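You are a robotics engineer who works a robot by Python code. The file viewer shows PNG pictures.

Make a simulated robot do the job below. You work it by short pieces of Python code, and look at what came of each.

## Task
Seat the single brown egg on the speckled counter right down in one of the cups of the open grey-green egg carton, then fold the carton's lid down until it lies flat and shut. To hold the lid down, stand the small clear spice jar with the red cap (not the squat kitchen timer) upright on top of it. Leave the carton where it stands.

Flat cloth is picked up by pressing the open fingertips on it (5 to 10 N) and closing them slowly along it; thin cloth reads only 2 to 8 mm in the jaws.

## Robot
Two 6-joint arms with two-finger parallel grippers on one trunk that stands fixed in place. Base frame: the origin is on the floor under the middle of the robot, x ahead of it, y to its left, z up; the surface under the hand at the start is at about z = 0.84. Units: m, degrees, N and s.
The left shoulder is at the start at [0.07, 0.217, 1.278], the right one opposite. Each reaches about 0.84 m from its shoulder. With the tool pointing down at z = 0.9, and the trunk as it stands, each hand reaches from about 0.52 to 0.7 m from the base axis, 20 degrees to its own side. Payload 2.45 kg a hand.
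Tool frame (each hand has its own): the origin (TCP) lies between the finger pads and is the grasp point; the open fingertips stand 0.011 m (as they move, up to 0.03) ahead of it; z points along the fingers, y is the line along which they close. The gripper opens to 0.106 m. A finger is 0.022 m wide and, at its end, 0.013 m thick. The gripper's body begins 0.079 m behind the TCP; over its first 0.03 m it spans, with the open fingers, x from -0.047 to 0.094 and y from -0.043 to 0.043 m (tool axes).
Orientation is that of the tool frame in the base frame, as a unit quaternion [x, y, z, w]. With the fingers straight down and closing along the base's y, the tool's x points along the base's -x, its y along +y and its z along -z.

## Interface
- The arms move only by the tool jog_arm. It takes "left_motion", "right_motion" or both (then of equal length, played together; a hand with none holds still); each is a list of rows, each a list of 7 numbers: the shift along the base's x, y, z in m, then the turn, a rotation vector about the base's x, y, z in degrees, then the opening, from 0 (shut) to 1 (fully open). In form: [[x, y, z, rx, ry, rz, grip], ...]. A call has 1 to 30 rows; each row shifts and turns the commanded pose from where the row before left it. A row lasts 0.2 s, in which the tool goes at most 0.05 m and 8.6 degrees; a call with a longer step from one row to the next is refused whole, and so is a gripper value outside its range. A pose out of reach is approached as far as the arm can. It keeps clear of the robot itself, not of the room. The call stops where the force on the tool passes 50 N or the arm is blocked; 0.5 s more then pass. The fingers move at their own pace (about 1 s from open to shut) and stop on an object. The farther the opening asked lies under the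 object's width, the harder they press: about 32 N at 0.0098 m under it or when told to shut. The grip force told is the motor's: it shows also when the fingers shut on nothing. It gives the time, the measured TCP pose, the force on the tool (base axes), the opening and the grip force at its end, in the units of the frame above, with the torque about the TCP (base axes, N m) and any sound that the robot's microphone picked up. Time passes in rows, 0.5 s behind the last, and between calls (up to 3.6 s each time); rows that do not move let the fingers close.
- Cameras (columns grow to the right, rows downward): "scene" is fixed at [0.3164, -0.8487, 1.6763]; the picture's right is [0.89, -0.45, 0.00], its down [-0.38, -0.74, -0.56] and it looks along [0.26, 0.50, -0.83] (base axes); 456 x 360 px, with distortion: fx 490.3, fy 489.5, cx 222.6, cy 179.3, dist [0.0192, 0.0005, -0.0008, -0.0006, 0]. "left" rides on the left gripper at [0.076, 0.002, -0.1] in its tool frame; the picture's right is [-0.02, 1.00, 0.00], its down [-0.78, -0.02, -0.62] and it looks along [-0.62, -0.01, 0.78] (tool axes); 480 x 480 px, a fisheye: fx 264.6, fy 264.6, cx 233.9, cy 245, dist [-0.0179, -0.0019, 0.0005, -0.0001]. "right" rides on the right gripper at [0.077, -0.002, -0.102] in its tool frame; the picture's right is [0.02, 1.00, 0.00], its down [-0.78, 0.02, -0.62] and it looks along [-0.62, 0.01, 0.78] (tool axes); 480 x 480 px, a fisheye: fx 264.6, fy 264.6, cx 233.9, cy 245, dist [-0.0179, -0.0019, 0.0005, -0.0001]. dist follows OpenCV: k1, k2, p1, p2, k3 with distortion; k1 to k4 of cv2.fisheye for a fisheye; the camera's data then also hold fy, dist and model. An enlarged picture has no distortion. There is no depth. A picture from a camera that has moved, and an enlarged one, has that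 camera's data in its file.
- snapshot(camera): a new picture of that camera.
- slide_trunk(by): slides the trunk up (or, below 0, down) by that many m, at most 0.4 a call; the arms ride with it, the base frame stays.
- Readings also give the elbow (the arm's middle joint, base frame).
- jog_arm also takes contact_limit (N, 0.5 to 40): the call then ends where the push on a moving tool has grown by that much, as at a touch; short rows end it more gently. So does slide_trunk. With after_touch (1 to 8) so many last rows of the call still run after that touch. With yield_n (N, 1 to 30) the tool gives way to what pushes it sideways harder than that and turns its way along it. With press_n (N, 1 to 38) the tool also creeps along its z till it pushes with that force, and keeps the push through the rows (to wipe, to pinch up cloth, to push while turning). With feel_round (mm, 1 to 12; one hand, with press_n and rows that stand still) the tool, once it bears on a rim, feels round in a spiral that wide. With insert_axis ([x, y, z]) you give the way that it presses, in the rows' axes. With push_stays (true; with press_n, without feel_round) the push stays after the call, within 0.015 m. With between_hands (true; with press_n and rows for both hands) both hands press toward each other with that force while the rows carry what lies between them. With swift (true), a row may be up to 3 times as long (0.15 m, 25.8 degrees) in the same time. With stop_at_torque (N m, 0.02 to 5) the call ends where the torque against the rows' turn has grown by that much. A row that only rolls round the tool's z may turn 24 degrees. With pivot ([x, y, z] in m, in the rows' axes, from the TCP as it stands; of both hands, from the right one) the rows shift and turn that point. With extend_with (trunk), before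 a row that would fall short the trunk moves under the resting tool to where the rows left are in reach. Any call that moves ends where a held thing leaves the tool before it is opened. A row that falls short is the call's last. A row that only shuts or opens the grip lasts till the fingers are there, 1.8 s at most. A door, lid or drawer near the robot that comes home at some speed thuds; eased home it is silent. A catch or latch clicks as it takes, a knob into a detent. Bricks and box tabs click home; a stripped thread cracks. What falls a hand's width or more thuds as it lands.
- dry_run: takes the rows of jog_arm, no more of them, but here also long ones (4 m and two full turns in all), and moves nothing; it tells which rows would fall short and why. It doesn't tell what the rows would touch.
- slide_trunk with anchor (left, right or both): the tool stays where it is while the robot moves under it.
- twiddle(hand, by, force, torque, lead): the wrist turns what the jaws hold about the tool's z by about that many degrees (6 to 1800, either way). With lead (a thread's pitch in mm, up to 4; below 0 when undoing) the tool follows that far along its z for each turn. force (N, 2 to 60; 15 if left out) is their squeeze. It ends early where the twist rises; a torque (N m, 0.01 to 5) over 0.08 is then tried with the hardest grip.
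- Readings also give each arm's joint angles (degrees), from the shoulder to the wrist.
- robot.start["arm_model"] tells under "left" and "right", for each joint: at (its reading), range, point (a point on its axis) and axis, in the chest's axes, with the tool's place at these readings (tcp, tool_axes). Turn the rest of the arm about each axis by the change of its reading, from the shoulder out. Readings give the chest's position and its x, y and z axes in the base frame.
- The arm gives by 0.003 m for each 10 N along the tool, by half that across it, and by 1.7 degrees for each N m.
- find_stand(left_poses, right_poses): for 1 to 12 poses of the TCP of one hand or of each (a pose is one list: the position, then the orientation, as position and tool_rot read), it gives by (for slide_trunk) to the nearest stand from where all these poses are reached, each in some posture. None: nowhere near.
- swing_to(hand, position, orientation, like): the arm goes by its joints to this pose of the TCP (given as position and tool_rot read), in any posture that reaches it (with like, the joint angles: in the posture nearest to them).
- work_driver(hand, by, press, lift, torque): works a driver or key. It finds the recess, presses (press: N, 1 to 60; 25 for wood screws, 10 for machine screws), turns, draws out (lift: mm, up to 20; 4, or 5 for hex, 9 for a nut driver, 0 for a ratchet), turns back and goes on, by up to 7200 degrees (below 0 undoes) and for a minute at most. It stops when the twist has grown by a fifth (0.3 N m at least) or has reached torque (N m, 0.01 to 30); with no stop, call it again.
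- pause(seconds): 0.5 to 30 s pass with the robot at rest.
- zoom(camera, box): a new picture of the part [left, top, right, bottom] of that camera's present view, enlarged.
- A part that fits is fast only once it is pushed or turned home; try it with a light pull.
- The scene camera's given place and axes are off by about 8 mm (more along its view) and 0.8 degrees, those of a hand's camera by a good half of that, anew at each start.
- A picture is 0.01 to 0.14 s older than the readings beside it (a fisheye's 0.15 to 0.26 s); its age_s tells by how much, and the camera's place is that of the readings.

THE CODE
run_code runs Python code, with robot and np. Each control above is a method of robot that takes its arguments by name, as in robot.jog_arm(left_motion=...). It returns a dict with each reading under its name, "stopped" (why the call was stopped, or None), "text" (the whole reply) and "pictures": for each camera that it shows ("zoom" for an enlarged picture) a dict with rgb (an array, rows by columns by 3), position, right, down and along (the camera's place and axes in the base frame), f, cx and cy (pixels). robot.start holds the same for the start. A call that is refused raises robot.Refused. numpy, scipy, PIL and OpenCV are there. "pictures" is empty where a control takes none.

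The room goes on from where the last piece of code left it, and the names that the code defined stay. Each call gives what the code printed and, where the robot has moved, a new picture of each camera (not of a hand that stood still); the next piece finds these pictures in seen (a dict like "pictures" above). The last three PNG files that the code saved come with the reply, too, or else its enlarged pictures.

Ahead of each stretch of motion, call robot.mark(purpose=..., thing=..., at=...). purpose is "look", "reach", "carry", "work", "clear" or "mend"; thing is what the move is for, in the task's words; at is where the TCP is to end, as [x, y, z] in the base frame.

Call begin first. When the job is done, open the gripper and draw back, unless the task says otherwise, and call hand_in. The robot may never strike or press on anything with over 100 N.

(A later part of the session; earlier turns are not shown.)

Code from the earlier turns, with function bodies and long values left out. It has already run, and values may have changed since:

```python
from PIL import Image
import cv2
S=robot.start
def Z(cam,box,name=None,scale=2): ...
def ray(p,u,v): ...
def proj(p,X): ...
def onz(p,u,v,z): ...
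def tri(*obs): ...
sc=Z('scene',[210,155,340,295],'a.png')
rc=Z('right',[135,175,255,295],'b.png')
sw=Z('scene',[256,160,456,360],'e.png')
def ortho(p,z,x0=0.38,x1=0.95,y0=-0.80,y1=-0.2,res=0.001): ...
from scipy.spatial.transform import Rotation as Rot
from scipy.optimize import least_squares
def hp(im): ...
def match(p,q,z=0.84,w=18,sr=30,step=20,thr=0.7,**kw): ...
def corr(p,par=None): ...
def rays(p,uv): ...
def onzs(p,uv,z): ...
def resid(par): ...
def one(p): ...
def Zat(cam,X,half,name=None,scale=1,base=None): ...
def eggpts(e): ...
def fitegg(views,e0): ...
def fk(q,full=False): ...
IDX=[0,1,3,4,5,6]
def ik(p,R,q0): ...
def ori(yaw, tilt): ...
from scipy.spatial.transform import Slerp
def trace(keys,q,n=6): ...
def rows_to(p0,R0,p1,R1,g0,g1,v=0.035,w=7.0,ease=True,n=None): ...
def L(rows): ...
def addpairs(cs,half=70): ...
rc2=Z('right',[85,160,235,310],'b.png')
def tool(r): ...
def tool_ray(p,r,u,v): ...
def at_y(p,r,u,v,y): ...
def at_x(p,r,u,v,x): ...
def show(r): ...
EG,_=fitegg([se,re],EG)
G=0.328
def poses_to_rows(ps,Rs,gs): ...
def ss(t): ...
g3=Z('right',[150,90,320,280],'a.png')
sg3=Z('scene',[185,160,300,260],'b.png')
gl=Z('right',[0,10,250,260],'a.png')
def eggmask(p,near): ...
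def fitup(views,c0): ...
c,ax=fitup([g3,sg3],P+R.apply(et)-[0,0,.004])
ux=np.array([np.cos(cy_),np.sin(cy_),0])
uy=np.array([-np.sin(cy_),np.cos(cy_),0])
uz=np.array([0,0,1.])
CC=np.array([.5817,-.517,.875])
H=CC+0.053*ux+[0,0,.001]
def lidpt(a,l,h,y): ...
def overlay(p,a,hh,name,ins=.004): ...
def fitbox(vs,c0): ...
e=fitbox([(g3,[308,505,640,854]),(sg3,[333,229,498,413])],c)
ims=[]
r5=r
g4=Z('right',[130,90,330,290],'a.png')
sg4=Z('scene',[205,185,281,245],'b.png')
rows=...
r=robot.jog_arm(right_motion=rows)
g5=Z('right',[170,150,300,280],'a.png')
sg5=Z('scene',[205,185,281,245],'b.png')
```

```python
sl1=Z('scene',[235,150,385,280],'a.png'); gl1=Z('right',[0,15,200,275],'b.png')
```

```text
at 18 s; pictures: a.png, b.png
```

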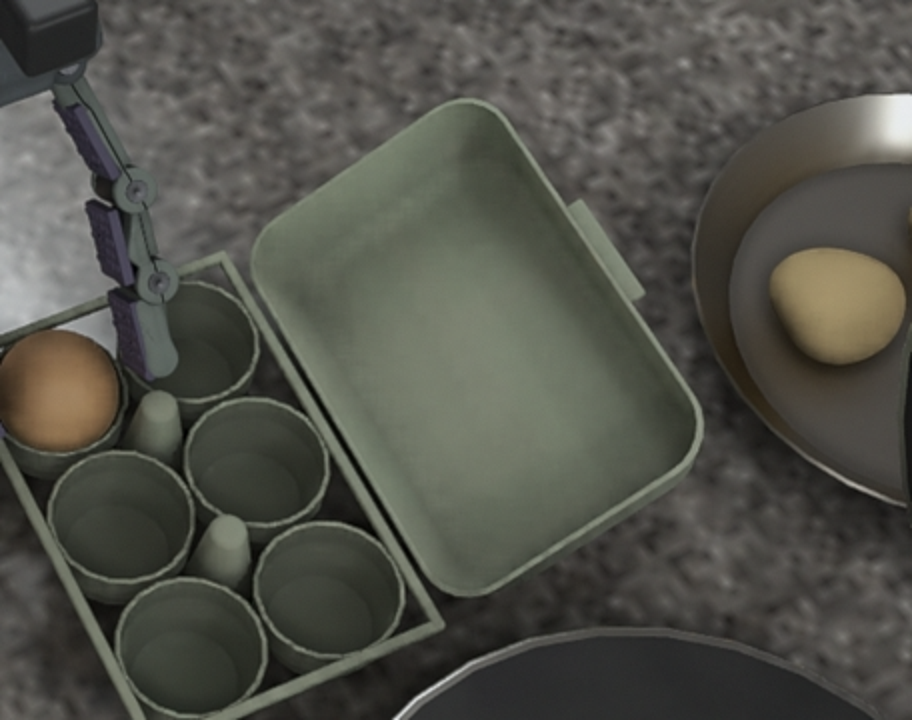

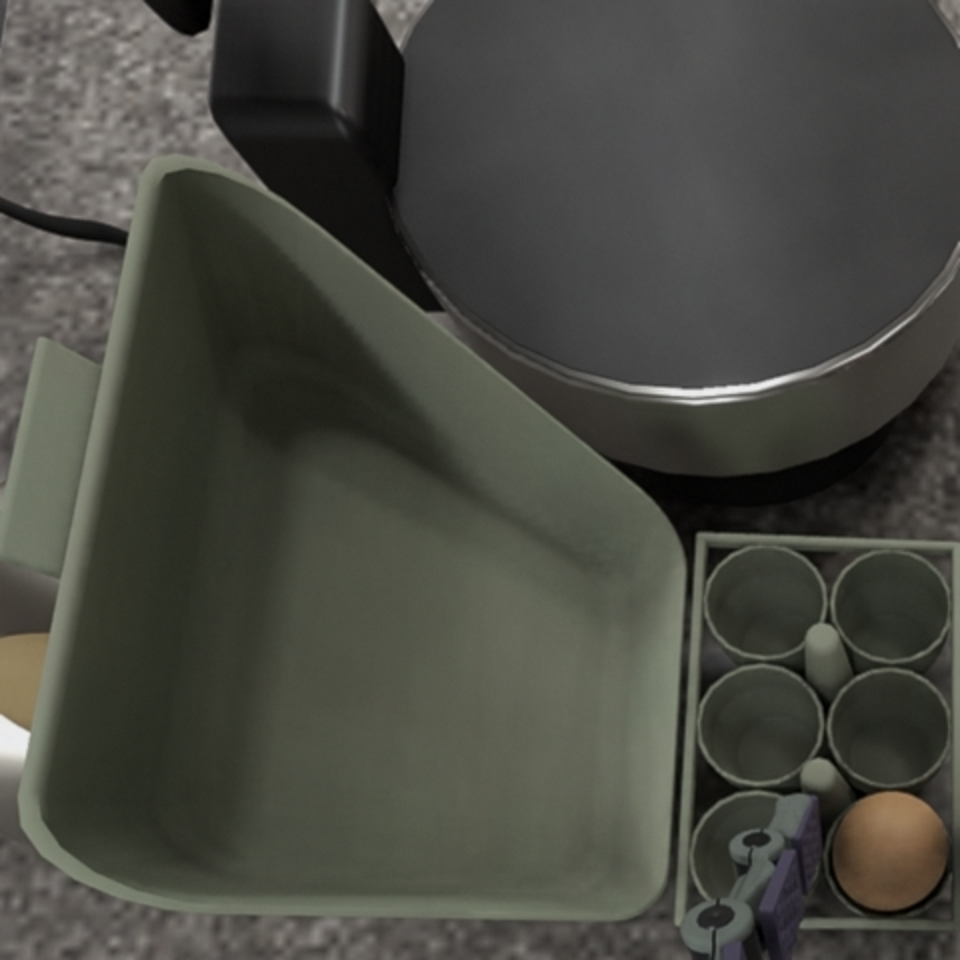

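```python
def linedist(p,A,B,uv):
    a,b=proj(corr(p),[A,B]); t=(b-a)/np.linalg.norm(b-a); d=np.array(uv)-a; return t[0]*d[1]-t[1]*d[0]
def lidfit(x):
    global H
    hx,hz,a0,a1,Lf,l0,hh,ins,Wd=x; o=[]
    H=CC+hx*ux+[0,0,hz]
    fr_=lambda a,l,h:(lidpt(a,l,h,-.05),lidpt(a,l,h,.05))
    sd=lambda a,y:(lidpt(a,.03,0,y),lidpt(a,.08,0,y))
    for p,uvs in ((gl,[(556,450),(531,780)]),(sc,[(520,147),(640,335)]),(rc,[(300,773),(700,795)]),(rc2,[(480,828),(780,827)])):
        o+=[linedist(p,*fr_(a0,Lf,0),u) for u in uvs]
    for p,uvs in ((gl,[(450,440),(419,740)]),(sc,[(600,125),(700,280)]),(rc,[(300,845),(650,865)])):
        o+=[linedist(p,*fr_(a0,Lf-ins,hh),u) for u in uvs]
    for p,uvs in ((rc,[(350,497),(680,517)]),(rc2,[(520,457),(780,424)]),(gl,[(745,700),(738,880)])):
        o+=[linedist(p,*fr_(a0,l0,0),u) for u in uvs]
    H=H+.001*ux
    for p,uvs in ((sl1,[(540,170),(670,360)]),(gl1,[(125,260),(42,680)])):
        o+=[linedist(p,*fr_(a1,Lf,0),u) for u in uvs]
    for p,uvs in ((sl1,[(290,345),(400,535)]),(gl1,[(683,620),(671,850)])):
        o+=[linedist(p,*fr_(a1,l0,0),u) for u in uvs]
    o+=[linedist(sl1,*sd(a1,Wd),u) for u in [(300,203),(420,120)]]+[linedist(sl1,*sd(a1,-Wd),u) for u in [(530,567),(660,490)]]
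    o+=[linedist(gl1,*sd(a1,Wd),u) for u in [(250,912),(560,920)]]+[linedist(gl1,*sd(a1,-Wd),u) for u in [(350,245),(600,455)]]
    return np.array(o)
s=least_squares(lidfit,[.053,.001,90,125,.105,.001,.033,.008,.078],x_scale=[.001,.001,1,1]+[.001]*5,loss='soft_l1'); print(s.x,np.round(s.fun,1)); lidfit(s.x); print(H); LID=s.x
print('tab-',tri((corr(sl1),644,294),(corr(gl1),42,338)))
print('griddle hinge top corner',tri((corr(sw),672,440),(corr(gl),470,312)))
print('bowl near rim',[onz(corr(sl1),693,260,z) for z in (.86,.875,.89)],[onz(corr(rc),400,838,z) for z in (.86,.875,.89)])
print('griddle lid edge', [onz(corr(sw),672,240,z) for z in (.98,1.03,1.08)],[onz(corr(S['pictures']['right']),144,335,z) for z in (.98,1.03,1.08)])
e=fitbox([(g5,[214,264,717,783]),(sg5,[258,293,526,566])],[.56,-.465,.872])
```

```text
[  0.0572   0.0018  87.8942 134.2865   0.1053  -0.0025   0.0363   0.0158
   0.0767] [ -8.4 -14.8   4.    5.9   0.9   1.7  -1.2  -4.   -0.1  -4.3   0.3  -0.7
   5.2   7.4   0.1  -0.1  11.9  12.1  -6.9  -8.8   1.4   1.9   0.3   0.
   0.9  -1.5  -0.9  -2.6  12.   31.    8.   27.4   3.6   0.9  50.6  16.4]
[ 0.6398 -0.5205  0.8768]
tab- (array([ 0.7166, -0.5568,  0.9549]), [0.0007432331417596277, 0.0007432331417596453])
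griddle hinge top corner (array([ 0.724, -0.7  ,  0.909]), [0.0026960296776258226, 0.0026960296776257333])
bowl near rim [array([ 0.7926, -0.5152,  0.86  ]), array([ 0.7838, -0.5213,  0.875 ]), array([ 0.775 , -0.5275,  0.89  ])] [array([ 0.7801, -0.5692,  0.86  ]), array([ 0.7645, -0.5654,  0.875 ]), array([ 0.7489, -0.5616,  0.89  ])]
griddle lid edge [array([ 0.7439, -0.6389,  0.98  ]), array([ 0.713, -0.654,  1.03 ]), array([ 0.6822, -0.6691,  1.08  ])] [array([ 0.8434, -0.6526,  0.98  ]), array([ 0.7617, -0.622 ,  1.03  ]), array([ 0.68  , -0.5914,  1.08  ])]
centre [ 0.5603 -0.4656  0.8719] axis [ 0.1811  0.1737 -0.968 ] [-4.852  -0.3257 -2.462  -2.2558 -8.9774 -1.3094 -5.2958  3.3245  5.6122
  0.8972] widest [ 0.5596 -0.4663  0.8758]
at 18 s; pictures: none, as the robot has not moved
```

```python
def rrect(l0,l1,W,rad,n=8):
    o=[]
    for (cl,cw,a0) in ((l1-rad,W-rad,0),(l0+rad,W-rad,90),(l0+rad,-W+rad,180),(l1-rad,-W+rad,270)):
        for a in np.radians(a0+np.linspace(0,90,n)): o.append((cl+rad*np.cos(a),cw+rad*np.sin(a)))
    return np.array(o)
def lidverts(x,a,dx=0):
    hx,hz,_,_,l0,l1,h0,h1,ins,insy,W,rad,dy=x; a=np.radians(a)
    Hh=CC+(hx+dx)*ux+[0,0,hz]+dy*uy; el=-np.cos(a)*ux+np.sin(a)*uz; eh=np.sin(a)*ux+np.cos(a)*uz
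    A=rrect(l0,l1,W,rad);B=rrect(l0+ins,l1-ins,W-insy,rad*.9)
    return Hh+np.outer(A[:,0],el)+np.outer(A[:,1],uy)+h0*eh, Hh+np.outer(B[:,0],el)+np.outer(B[:,1],uy)+h1*eh
from scipy.spatial import ConvexHull
def hd(p,V,uv):
    eq=ConvexHull(proj(corr(p),V)).equations; return (np.array(uv)@eq[:,:2].T+eq[:,2]).max(1)
OB=[(sc,0,'all',[(500,57),(545,57),(570,80),(600,125),(700,280),(741,370),(720,440),(695,482),(660,508),(628,529),(428,190),(437,120)],3.4),
(sc,0,'rim',[(460,60),(520,147),(640,335),(672,410),(655,470)],3.4),
(rc,0,'all',[(144,722),(185,800),(225,838),(300,845),(650,865),(745,860),(785,820),(812,740),(811,600),(190,590),(350,497),(680,517)],3.8),
(rc,0,'rim',[(300,773),(700,795),(170,757),(790,785)],3.8),
(gl,0,'all',[(575,303),(520,333),(460,368),(450,440),(419,740),(412,820),(430,880),(470,907),(520,917),(640,935),(745,700),(680,470)],7),
(gl,0,'rim',[(556,450),(531,780)],7),
(rc2,0,'all',[(480,828),(780,827),(520,457),(780,424),(914,520),(915,700),(905,765),(403,680)],3.8),
(sl1,1,'rim',[(540,170),(670,360),(290,345),(400,535),(300,203),(420,120),(530,567),(660,487),(470,98),(703,425),(251,265),(465,597)],3.3),
(gl1,1,'rim',[(125,260),(42,680),(683,620),(671,850),(250,912),(560,920),(350,245),(600,455)],14)]
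f=lambda x:np.concatenate([hd(p,(np.vstack if w=='all' else lambda v:v[0])(lidverts(x,x[2+k],.001*k)),uv)/sc_ for p,k,w,uv,sc_ in OB]+[[(x[0]-.054)/.003,x[1]/.003,x[6]/.003]])
s=least_squares(f,[.055,.001,89,134,0,.105,0.001,.035,.008,.008,.077,.015,0],x_scale=[.001,.001,1,1]+[.001]*9,loss='soft_l1'); LID=s.x; print(LID,np.std(s.fun)); print(np.round(s.fun,1))
for a in (LID[3],0):
    A,B=lidverts(LID,a,.001); print(a,A.min(0),A.max(0),B.min(0),B.max(0))
```

```text
[  0.0529   0.0004  90.1895 146.0297   0.0028   0.1056   0.0015   0.0345
   0.01     0.0065   0.0763   0.0167  -0.0003] 1.9056560271055576
[ 0.8  0.5  0.6  0.8  0.5 -1.4 -1.   0.5  0.  -0.6  0.   0.5  0.5  0.3
  0.9  0.1 -0.3 -0.4  0.6  0.6  0.6  1.1  0.6  1.5 -0.   0.5 -0.  -0.
 -0.  -0.1  0.1 -0.9  0.1 -1.8 -1.5 -0.5 -0.9 -1.6 -1.9 -1.2  0.2 -0.1
 -0.1  0.6  0.4 -1.5 -2.5  0.7  0.1 -0.7 -0.5 -0.6 -0.2  0.  -0.6 -0.2
 -0.   0.4  1.2 -0.7 -2.   0.5  2.4 -1.8  0.7 -0.1  0.2  9.6  8.9  0.2
  0.4 -0.   0.1  7.6  2.2 -0.4  0.1  0.5]
146.02970860286115 [ 0.6351 -0.6011  0.8757] [ 0.7273 -0.4454  0.9331] [ 0.6621 -0.5953  0.8539] [ 0.7371 -0.4535  0.9001]
0 [ 0.5265 -0.5955  0.8769] [ 0.6363 -0.4391  0.8769] [ 0.5368 -0.5885  0.9099] [ 0.626  -0.4462  0.9099]
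at 18 s; pictures: none, as the robot has not moved
```

```python
sl2=Z('scene',[235,150,385,280],'a.png'); gl2=Z('right',[0,15,140,155],'b.png')
b=robot.snapshot(camera='right')['pictures']['right']
im=np.array(Image.fromarray(b['rgb']).resize((960,960),Image.BICUBIC)); q=corr(b);q['scale']=2
for a,col in ((134,(255,0,0)),(146,(255,255,0))):
    A=lidverts(LID,a,.001)[0]; A=np.vstack([np.linspace(A[i],A[(i+1)%len(A)],5) for i in range(len(A))])
    cv2.polylines(im,[proj(q,A).round().astype(np.int32)],True,col,1)
Image.fromarray(im).save('c.png')
```

```text
at 18 s; pictures: a.png, b.png, c.png
```

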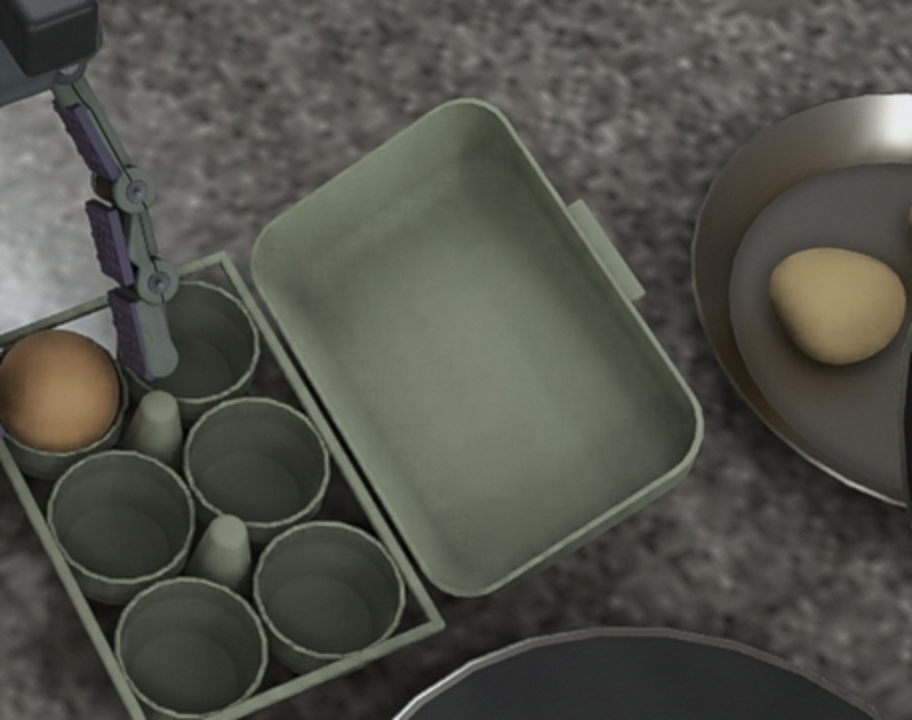

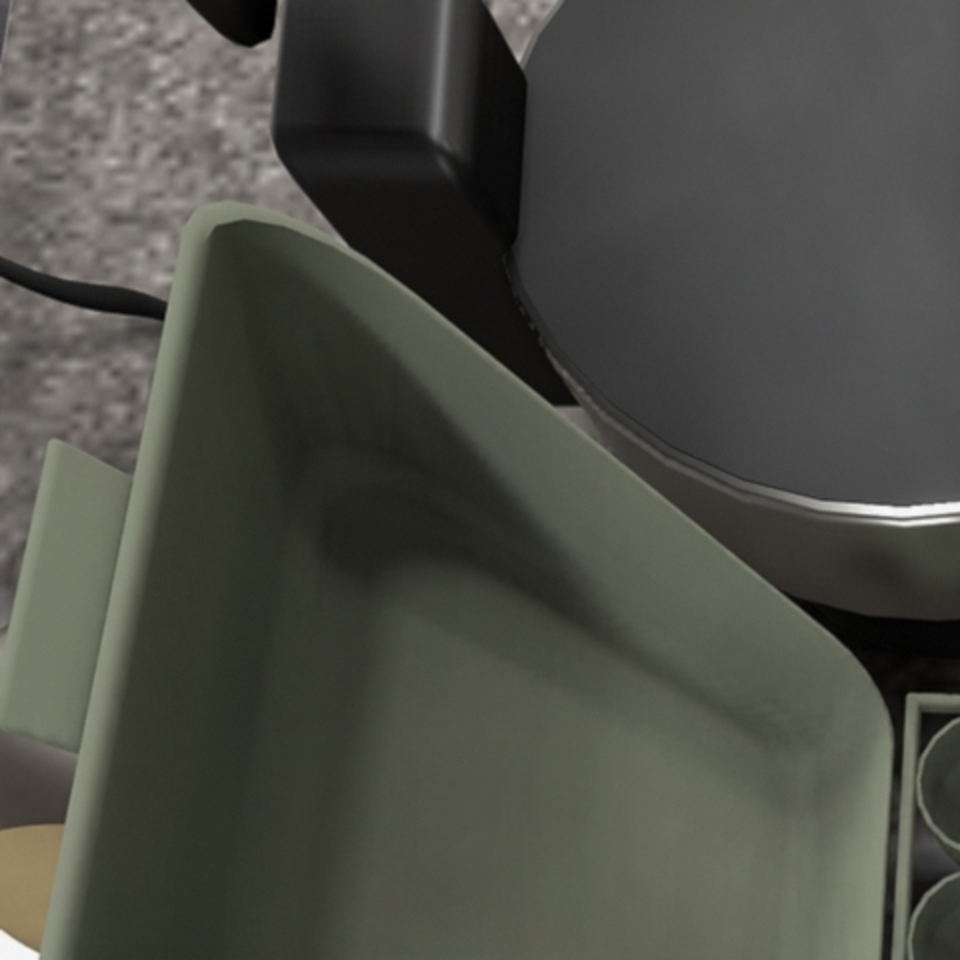

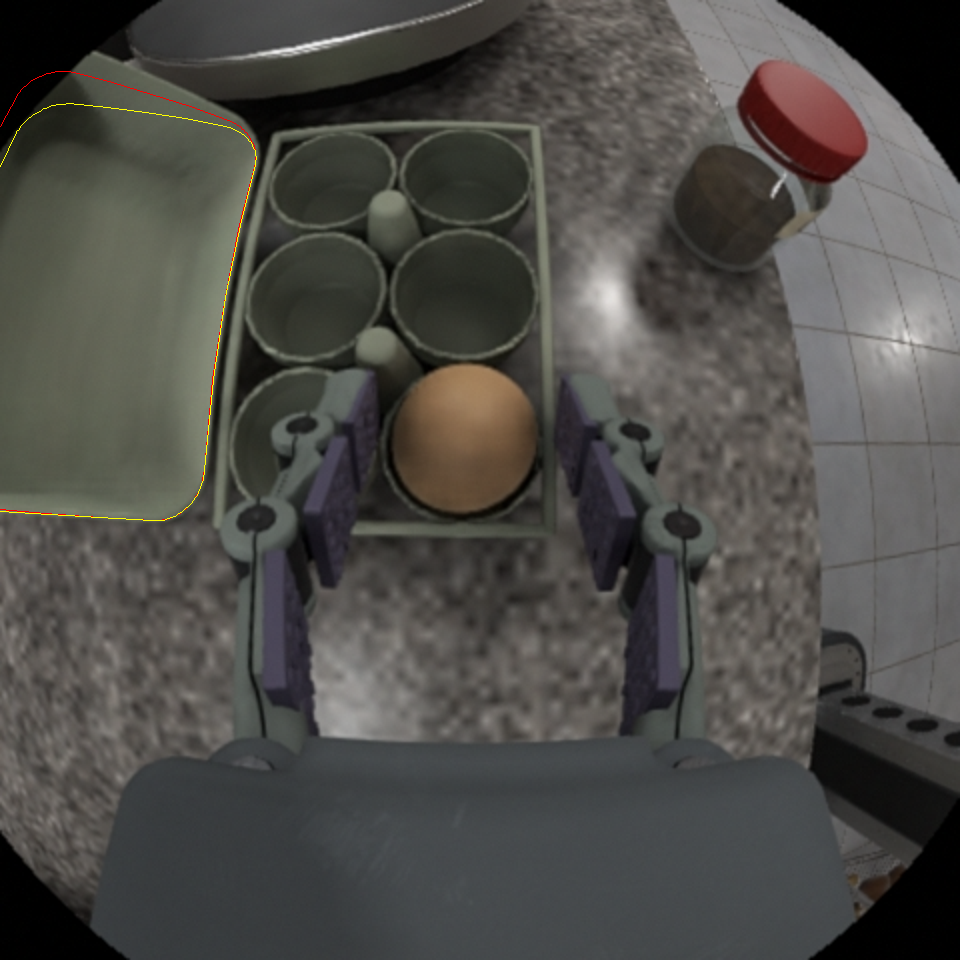

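```python
r=robot.pause(seconds=0.8); show(r); r7=r
sl2=Z('scene',[235,150,385,280],'a.png'); gl2=Z('right',[0,15,200,275],'b.png')
```

```text
{'stopped': None, 'right_position': [0.5608, -0.4565, 0.9025], 'right_tool_rot': [-0.638, 0.676, -0.25, -0.271], 'right_wrist_force': [0.0, 0.3, 0.1], 'right_wrist_torque': [0.01, -0.01, 0.02], 'right_gripper_width': 0.0511, 'right_gripper_force': 0.1, 'right_joint angles': [31.1, 11.8, 0.0, 67.1, -33.2, -95.7, -96.8]}
at 18 s; pictures: scene, a.png, b.png
```

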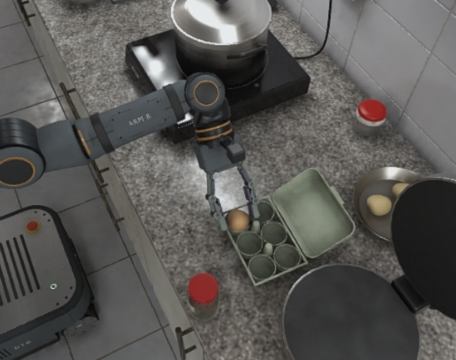

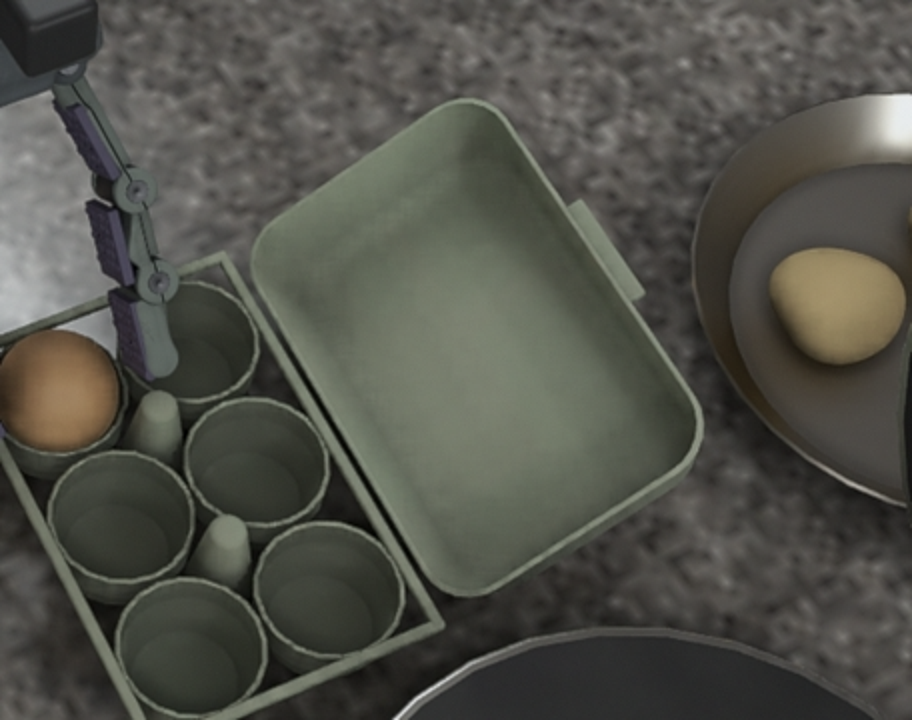

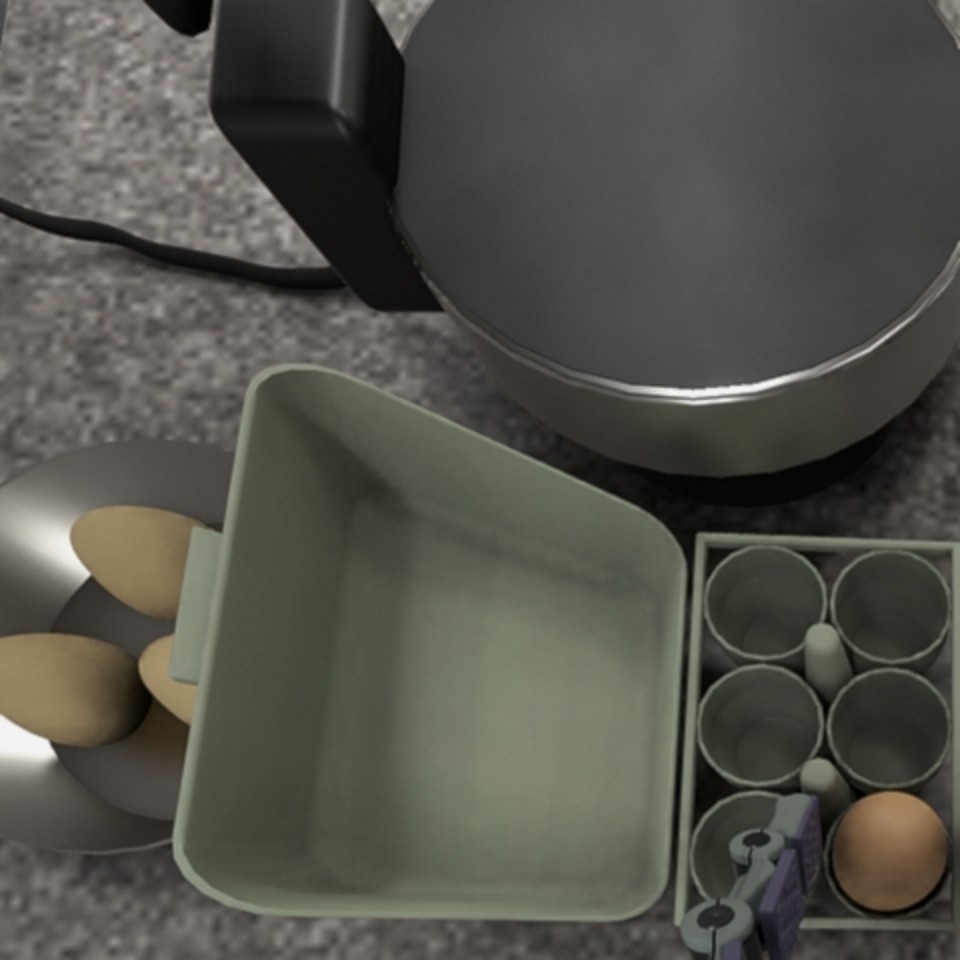

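```python
OB[-1]=(gl2,1,'rim',[(237,450),(183,770),(683,620),(671,850),(300,915),(560,920),(400,398),(600,490),(295,364)],10)
s=least_squares(f,LID,x_scale=[.001,.001,1,1]+[.001]*9,loss='soft_l1'); LID=s.x; print(LID,np.std(s.fun))
for a in (LID[3],90,0):
    A,B=lidverts(LID,a,.001); print(a,A.min(0),A.max(0),B.min(0),B.max(0))
print('tab-',tri((corr(sl2),644,294),(corr(gl2),191,528)))
# finger knuckles in tool frame (opening 0.0397)
P,R=tool(r5)
for a,b in (((217,622),(581,205)),((790,633),(195,351)),((880,823),(132,153))):
    X,e=tri((corr(g4),*a),(corr(sg4),*b)); print('knuckle',R.inv().apply(X-P),e)
s00=corr(S['pictures']['scene']); r00=corr(S['pictures']['right'])
print('hotplate top corners',tri((s00,176,128),(r00,341,205)),tri((s00,309,79),(r00,314,316)))
print('hotplate foot',onz(s00,174,143,.85),onz(s00,307,93,.85))
print('pot handle',tri((s00,247,55),(r00,350,323)))
sp=Z('scene',[110,0,330,160],'a.png')
```

```text
[  0.0526   0.0007  90.3956 149.7292   0.0027   0.1051   0.0016   0.0345
   0.0096   0.0066   0.0764   0.017   -0.0002] 0.6970422583802466
149.729246524657 [ 0.6348 -0.6011  0.8757] [ 0.7301 -0.4452  0.9273] [ 0.6599 -0.5951  0.8522] [ 0.738  -0.4532  0.8941]
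90 [ 0.6322 -0.5966  0.8784] [ 0.6413 -0.4442  0.9808] [ 0.6654 -0.592   0.888 ] [ 0.6737 -0.4528  0.9712]
0 [ 0.5268 -0.5954  0.8773] [ 0.636  -0.4389  0.8773] [ 0.5366 -0.5883  0.9102] [ 0.6261 -0.446   0.9102]
tab- (array([ 0.7314, -0.546 ,  0.9281]), [0.0005909831887851207, 0.0005909831887854382])
knuckle [ 0.0124 -0.0318 -0.0047] [0.0007549742669221397, 0.0007549742669221572]
knuckle [ 0.0127  0.0321 -0.0052] [0.0006241003027484804, 0.0006241003027486413]
knuckle [ 0.0131  0.0327 -0.0375] [0.00042765192436940917, 0.0004276519243695043]
hotplate top corners (array([ 0.5277, -0.2673,  0.9376]), [0.007982564821184689, 0.007982564821184653]) (array([ 0.8669, -0.2334,  0.9012]), [0.0007216227322215708, 0.0007216227322215762])
hotplate foot [ 0.5387 -0.2252  0.85  ] [ 0.8736 -0.2298  0.85  ]
pot handle (array([ 0.6957, -0.2398,  1.0458]), [0.0029364461852141354, 0.0029364461852142425])
at 18 s; pictures: a.png
```

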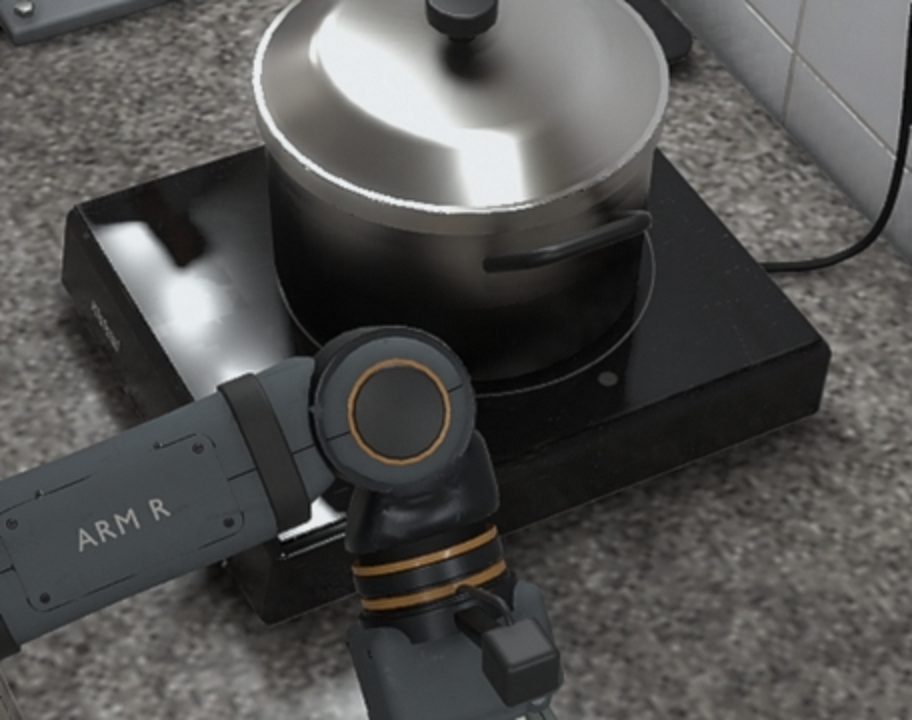

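```python
def boxpts(lo,hi,st=.004):
    g=np.stack(np.meshgrid(*[np.linspace(a,b,max(2,int(np.ceil((b-a)/st))+1)) for a,b in zip(lo,hi)],indexing='ij'),-1).reshape(-1,3)
    return g[(np.isclose(g,lo)|np.isclose(g,hi)).any(1)]
def tipz(w): return np.interp(w,[0,.04,.059,.08,.106],[.030,.0268,.024,.0195,.011])
def finger(w):
    t=tipz(w);h=w/2
    o=[boxpts([-.011,h,t-.03],[.011,h+.014,t],.002),boxpts([-.013,h,t-.074],[.013,h+.022,t-.03])]
    o+=[boxpts([-.013,-.012,-.002],[.013,.01,.002],.008)+(1-s)*np.array([0,h+.013,t-.065])+s*np.array([0,.025,-.08]) for s in np.linspace(0,1,10)]
    return np.vstack(o)
BODY=np.vstack([boxpts([-.03,-.043,-.16],[.03,.043,-.079],.008),boxpts([-.047,-.02,-.125],[.094,.02,-.079],.008),boxpts([-.048,-.048,-.26],[.048,.048,-.13],.016)])
def hand(w): F=finger(w); return np.vstack([F*[1,-1,1],F,BODY])
def sd_hull(V,X):
    eq=ConvexHull(V).equations; return (X@eq[:,:3].T+eq[:,3]).max(1)
def sd_box(lo,hi,X): return np.maximum(np.array(lo)-X,X-np.array(hi)).max(1)
H=CC+(LID[0]+.001)*ux+[0,0,LID[1]]
def lidV(a): return np.vstack(lidverts(LID,a,.001))
def lidBox(a): return np.array([lidpt(a,l,h,y) for l in(0,.106) for h in(0,.035) for y in(-.078,.078)])
def clear(p,R,g,a):
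    X=p+R.apply(hand(g*.106))
    return dict(lid=sd_hull(lidV(a),X).min(),lidbox=sd_hull(lidBox(a),X).min(),egg=(np.linalg.norm(X-[.56,-.466,.877],axis=1)-.022).min(),base=sd_box([.526,-.6,.8],[.64,-.436,.876],X).min(),
      post=sd_box([.574,-.55,.8],[.591,-.485,.89],X).min(),top=X[:,2].min()-.842,plate=sd_box([.5,-.235,.8],[.9,.1,.91],X).min(),pot=sd_box([.6,-.245,.9],[.85,.05,1.07],X).min(),
      bowl=sd_box([.772,-.66,.8],[.95,-.47,.885],X).min(),jar=sd_box([.41,-.6,.8],[.463,-.547,.932],X).min(),grid=sd_box([.7,-.9,.8],[.95,-.6,1.2],X).min())
def fmt(d): return ' '.join(f'{k}={v*1000:.0f}' for k,v in d.items())
A0=LID[3]; el=(lidpt(A0,1,0,0)-H)
def foldR(head,tilt):
    d=ori(head,tilt).apply([0,0,1]); c=np.cross(el,d); c/=np.linalg.norm(c); return Rot.from_matrix(np.stack([np.cross(-c,d),-c,d],1)),d,c
ct=np.array([-.011,-.053,-.012])
for head,tilt in [(-45,75),(-50,70),(-50,75),(-55,70),(-55,75),(-60,65),(-45,80),(-50,80)]:
    Rf,d,c=foldR(head,tilt); p=lidpt(A0,.075,.0345,.070)-Rf.apply(ct)+.008*c
    q,e=ik(p,Rf,r7['right_joint angles']); print(head,tilt,'phi',np.degrees(np.arcsin(c@uy)).round(),p,q[IDX].round(),round(e,1),fmt(clear(p,Rf,1,A0)))
```

```text
-45 75 phi 42.0 [ 0.7177 -0.4891  0.9173] [  36.   13.   43.  -68.  -35. -135.] 0.0 lid=7 lidbox=2 egg=48 base=15 post=31 top=22 plate=45 pot=19 bowl=16 jar=109 grid=56
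-50 70 phi 42.0 [ 0.7176 -0.4903  0.916 ] [  40.   12.   40.  -61.  -41. -141.] 0.0 lid=7 lidbox=2 egg=60 base=22 post=36 top=20 plate=45 pot=15 bowl=15 jar=118 grid=56
-50 75 phi 38.0 [ 0.7166 -0.4876  0.9187] [  39.   11.   38.  -72.  -40. -133.] 0.0 lid=7 lidbox=2 egg=56 base=17 post=35 top=21 plate=36 pot=7 bowl=15 jar=121 grid=61
-55 70 phi 39.0 [ 0.7164 -0.4891  0.9172] [  44.   10.   33.  -66.  -45. -138.] 0.0 lid=6 lidbox=2 egg=66 base=24 post=40 top=19 plate=35 pot=5 bowl=14 jar=128 grid=60
-55 75 phi 35.0 [ 0.7156 -0.4861  0.9198] [  44.   10.   30.  -77.  -45. -131.] 0.0 lid=7 lidbox=2 egg=63 base=19 post=39 top=20 plate=28 pot=-4 bowl=14 jar=125 grid=66
-60 65 phi 39.0 [ 0.7162 -0.4906  0.9155] [  52.   10.   22.  -64.  -48. -139.] 0.0 lid=7 lidbox=2 egg=74 base=31 post=44 top=17 plate=48 pot=6 bowl=14 jar=135 grid=59
-45 80 phi 39.0 [ 0.7167 -0.4861  0.9199] [  36.   12.   41.  -81.  -35. -125.] 0.0 lid=6 lidbox=2 egg=44 base=10 post=30 top=21 plate=35 pot=16 bowl=16 jar=114 grid=62
-50 80 phi 34.0 [ 0.7157 -0.4844  0.9212] [  40.   10.   35.  -84.  -40. -125.] 0.0 lid=7 lidbox=2 egg=53 base=13 post=36 top=20 plate=27 pot=-1 bowl=15 jar=119 grid=67
at 18 s; pictures: none, as the robot has not moved
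```

```python
c1=onz(corr(sp),275,262,.905);c2=onz(corr(sp),654,262,.905); PC=(c1+c2)/2; print('burner',PC,np.linalg.norm(c1-c2)/2)
_clear=clear
def clear(p,R,g,a):
    o=_clear(p,R,g,a); X=p+R.apply(hand(g*.106))
    o['pot']=min(np.maximum(np.linalg.norm(X[:,:2]-PC[:2],axis=1)-.115,X[:,2]-1.1).min(),sd_box([.67,-.25,.98],[.8,-.1,1.06],X).min()); return o
Rf,df,cf=foldR(-55,75)
pin=lidpt(A0,.075,.0345,.070)-Rf.apply(ct)+.010*cf
P,R=tool(r7); z0=R.apply([0,0,1])
KT=[0,.17,.36,.58,.76,1]
KP=[P,P+[0,.022,.036],P+[.04,.052,.052],np.array([.665,-.412,.943]),pin-.045*df,pin]
n=24;T=np.linspace(0,1,n+1)
from scipy.interpolate import CubicSpline
ps=list(CubicSpline(KT,KP,bc_type=((1,np.array([0,.04,.1])),(1,.08*df)))(T))
sl=Slerp([0,1],Rot.concatenate([R,Rf])); Rs=[sl(float(np.clip(x,0,1))) for x in ss((T-.12)/.62)]
gs=0.48+0.52*np.clip((T-.2)/.45,0,1)
rows=poses_to_rows(ps,Rs,gs); A=np.array(rows); print(np.linalg.norm(A[:,:3],axis=1).max(),np.linalg.norm(A[:,3:6],axis=1).max())
q=r7['right_joint angles']
for i in range(0,n+1):
    q,e=ik(ps[i],Rs[i],q); print(i,ps[i],q[IDX].round(),round(e,1),fmt(clear(ps[i],Rs[i],gs[i],A0)))
print(robot.dry_run(right_motion=rows)['text'])
```

```text
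burner [ 0.7255 -0.0877  0.905 ] 0.10433286601944866
0.013288497771449465 8.5844728346405
0 [ 0.5608 -0.4565  0.9025] [ 32.  11.  65. -34. -95. -97.] 0.0 lid=25 lidbox=28 egg=3 base=0 post=1 top=34 plate=76 pot=47 bowl=154 jar=67 grid=116
1 [ 0.5602 -0.4536  0.9087] [ 32.  11.  67. -34. -96. -97.] 0.0 lid=27 lidbox=29 egg=4 base=7 post=6 top=41 plate=81 pot=48 bowl=154 jar=70 grid=119
2 [ 0.5592 -0.4488  0.9179] [ 32.  11.  69. -34. -98. -98.] 0.0 lid=36 lidbox=34 egg=7 base=16 post=13 top=50 plate=80 pot=49 bowl=156 jar=75 grid=124
3 [ 0.5589 -0.4424  0.9282] [ 32.  10.  71. -35. -99. -99.] 0.0 lid=45 lidbox=44 egg=15 base=26 post=22 top=60 plate=81 pot=49 bowl=157 jar=81 grid=130
4 [ 0.5605 -0.4351  0.9378] [  32.    9.   72.  -38. -100. -102.] 0.0 lid=53 lidbox=51 egg=25 base=35 post=30 top=69 plate=83 pot=52 bowl=158 jar=87 grid=138
5 [ 0.5651 -0.4274  0.9452] [  32.    7.   72.  -41. -100. -104.] 0.0 lid=56 lidbox=55 egg=35 base=42 post=38 top=76 plate=81 pot=45 bowl=156 jar=94 grid=147
6 [ 0.5723 -0.4199  0.9501] [  32.    6.   72.  -44.  -98. -107.] 0.0 lid=56 lidbox=54 egg=41 base=47 post=45 top=81 plate=76 pot=35 bowl=147 jar=99 grid=155
7 [ 0.5818 -0.413   0.9531] [  33.    4.   70.  -48.  -96. -111.] 0.0 lid=52 lidbox=51 egg=47 base=49 post=51 top=83 plate=69 pot=26 bowl=136 jar=104 grid=157
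8 [ 0.593  -0.4073  0.9544] [  33.    2.   68.  -52.  -93. -115.] 0.0 lid=46 lidbox=44 egg=51 base=49 post=54 top=83 plate=63 pot=21 bowl=123 jar=106 grid=159
9 [ 0.6054 -0.4033  0.9543] [  33.    1.   67.  -56.  -88. -119.] 0.0 lid=38 lidbox=39 egg=55 base=46 post=56 top=80 plate=56 pot=20 bowl=109 jar=107 grid=160
10 [ 0.6184 -0.4012  0.9533] [  33.   -0.   65.  -60.  -83. -123.] 0.0 lid=36 lidbox=39 egg=60 base=42 post=57 top=76 plate=51 pot=13 bowl=96 jar=111 grid=159
11 [ 0.6316 -0.4011  0.9513] [  32.   -1.   63.  -63.  -78. -128.] 0.0 lid=36 lidbox=42 egg=66 base=41 post=61 top=70 plate=38 pot=8 bowl=85 jar=120 grid=156
12 [ 0.6442 -0.403   0.9488] [  31.   -0.   62.  -66.  -73. -132.] 0.0 lid=43 lidbox=47 egg=74 base=40 post=65 top=64 plate=27 pot=10 bowl=77 jar=125 grid=153
13 [ 0.6558 -0.4068  0.9459] [  31.    0.   61.  -67.  -68. -136.] 0.0 lid=47 lidbox=49 egg=83 base=44 post=68 top=57 plate=23 pot=9 bowl=74 jar=129 grid=149
14 [ 0.6657 -0.4125  0.9427] [  31.    2.   60.  -68.  -63. -139.] 0.0 lid=48 lidbox=47 egg=91 base=48 post=70 top=51 plate=22 pot=11 bowl=72 jar=133 grid=142
15 [ 0.6736 -0.42    0.9396] [  31.    3.   58.  -69.  -59. -141.] 0.0 lid=45 lidbox=42 egg=96 base=50 post=71 top=44 plate=19 pot=15 bowl=68 jar=134 grid=133
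16 [ 0.68   -0.4286  0.9366] [  31.    4.   57.  -69.  -56. -143.] 0.0 lid=40 lidbox=35 egg=86 base=49 post=72 top=39 plate=17 pot=15 bowl=61 jar=138 grid=124
17 [ 0.6854 -0.4379  0.9336] [  31.    5.   55.  -69.  -53. -143.] 0.0 lid=32 lidbox=26 egg=78 base=46 post=70 top=35 plate=16 pot=22 bowl=53 jar=141 grid=114
18 [ 0.6904 -0.4473  0.9307] [  32.    7.   53.  -69.  -51. -143.] 0.0 lid=23 lidbox=16 egg=71 base=41 post=70 top=31 plate=17 pot=21 bowl=46 jar=139 grid=104
19 [ 0.6955 -0.4561  0.9279] [  34.    7.   49.  -70.  -50. -141.] 0.0 lid=16 lidbox=8 egg=66 base=36 post=64 top=28 plate=16 pot=23 bowl=38 jar=139 grid=96
20 [ 0.7007 -0.464   0.9253] [  36.    8.   45.  -71.  -49. -139.] 0.0 lid=10 lidbox=3 egg=64 base=30 post=60 top=26 plate=17 pot=26 bowl=32 jar=137 grid=88
21 [ 0.7058 -0.4711  0.923 ] [  38.    8.   41.  -72.  -47. -137.] 0.0 lid=8 lidbox=3 egg=63 base=25 post=53 top=23 plate=17 pot=22 bowl=26 jar=138 grid=81
22 [ 0.7103 -0.477   0.9211] [  41.    9.   36.  -74.  -46. -134.] 0.0 lid=8 lidbox=3 egg=63 base=20 post=47 top=21 plate=23 pot=25 bowl=21 jar=133 grid=75
23 [ 0.714  -0.4817  0.9195] [  43.    9.   32.  -76.  -45. -132.] 0.0 lid=8 lidbox=4 egg=63 base=19 post=42 top=20 plate=24 pot=21 bowl=17 jar=129 grid=70
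24 [ 0.7165 -0.4851  0.9184] [  45.    9.   29.  -78.  -45. -129.] 0.0 lid=8 lidbox=4 egg=63 base=18 post=40 top=19 plate=27 pot=24 bowl=14 jar=126 grid=67
every row is in reach
at 18 s; pictures: scene
```

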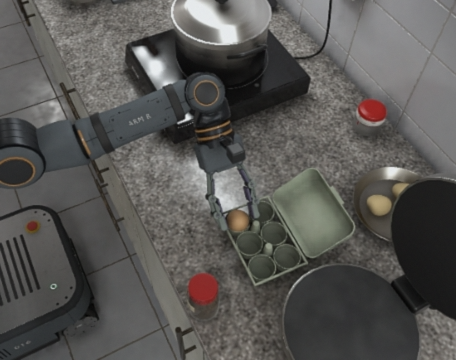

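```python
KT=[0,.18,.38,.60,.80,1]
KP=[P,P+[0,.014,.038],P+[.036,.028,.058],np.array([.655,-.432,.950]),pin-.036*df,pin]
n=24;T=np.linspace(0,1,n+1)
ps=list(CubicSpline(KT,KP,bc_type=((1,np.array([0,.04,.1])),(1,.08*df)))(T))
t2=np.clip((T-.12)/.66,0,1); Rs=[sl(float(x)) for x in np.clip(t2-0.5*np.sin(2*np.pi*t2)/(2*np.pi),0,1)]
rows=poses_to_rows(ps,Rs,gs); A=np.array(rows); print(np.linalg.norm(A[:,:3],axis=1).max(),np.linalg.norm(A[:,3:6],axis=1).max())
cl=[clear(ps[i],Rs[i],gs[i],A0) for i in range(2,n+1)]; mn={k:min(c[k] for c in cl) for k in cl[0]}; print(fmt(mn),[round(c['lid']*1000) for c in cl])
t=robot.dry_run(right_motion=rows)['text']; print(t)
if min(mn.values())>.002 and mn['pot']>.015 and mn['plate']>.012 and 'every row' in t:
    robot.mark(purpose='reach',thing="carton's lid",at=[float(x) for x in pin])
    r=robot.jog_arm(right_motion=rows); show(r); r8=r
    g6=Z('right',[60,110,300,350],'a.png'); sg6=Z('scene',[215,120,385,270],'b.png')
```

```text
0.011687029765066984 7.5551148487935595
lid=8 lidbox=4 egg=6 base=15 post=12 top=19 plate=16 pot=20 bowl=14 jar=72 grid=67 [35, 45, 52, 57, 59, 57, 53, 47, 40, 31, 25, 23, 26, 28, 28, 25, 22, 17, 12, 9, 9, 8, 8]
every row is in reach
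{'stopped': None, 'right_position': [0.7167, -0.4851, 0.9179], 'right_tool_rot': [0.793, -0.055, 0.382, 0.472], 'right_wrist_force': [-0.9, -0.4, -0.2], 'right_wrist_torque': [0.01, -0.02, 0.03], 'right_gripper_width': 0.1056, 'right_gripper_force': 0.1, 'right_joint angles': [42.6, 9.6, 0.0, 33.2, -74.8, -45.2, -132.4]}
>> right joints allow a turn about the tool's z of: [300.0, -40.0]
at 24 s; pictures: scene, right, a.png, b.png
```

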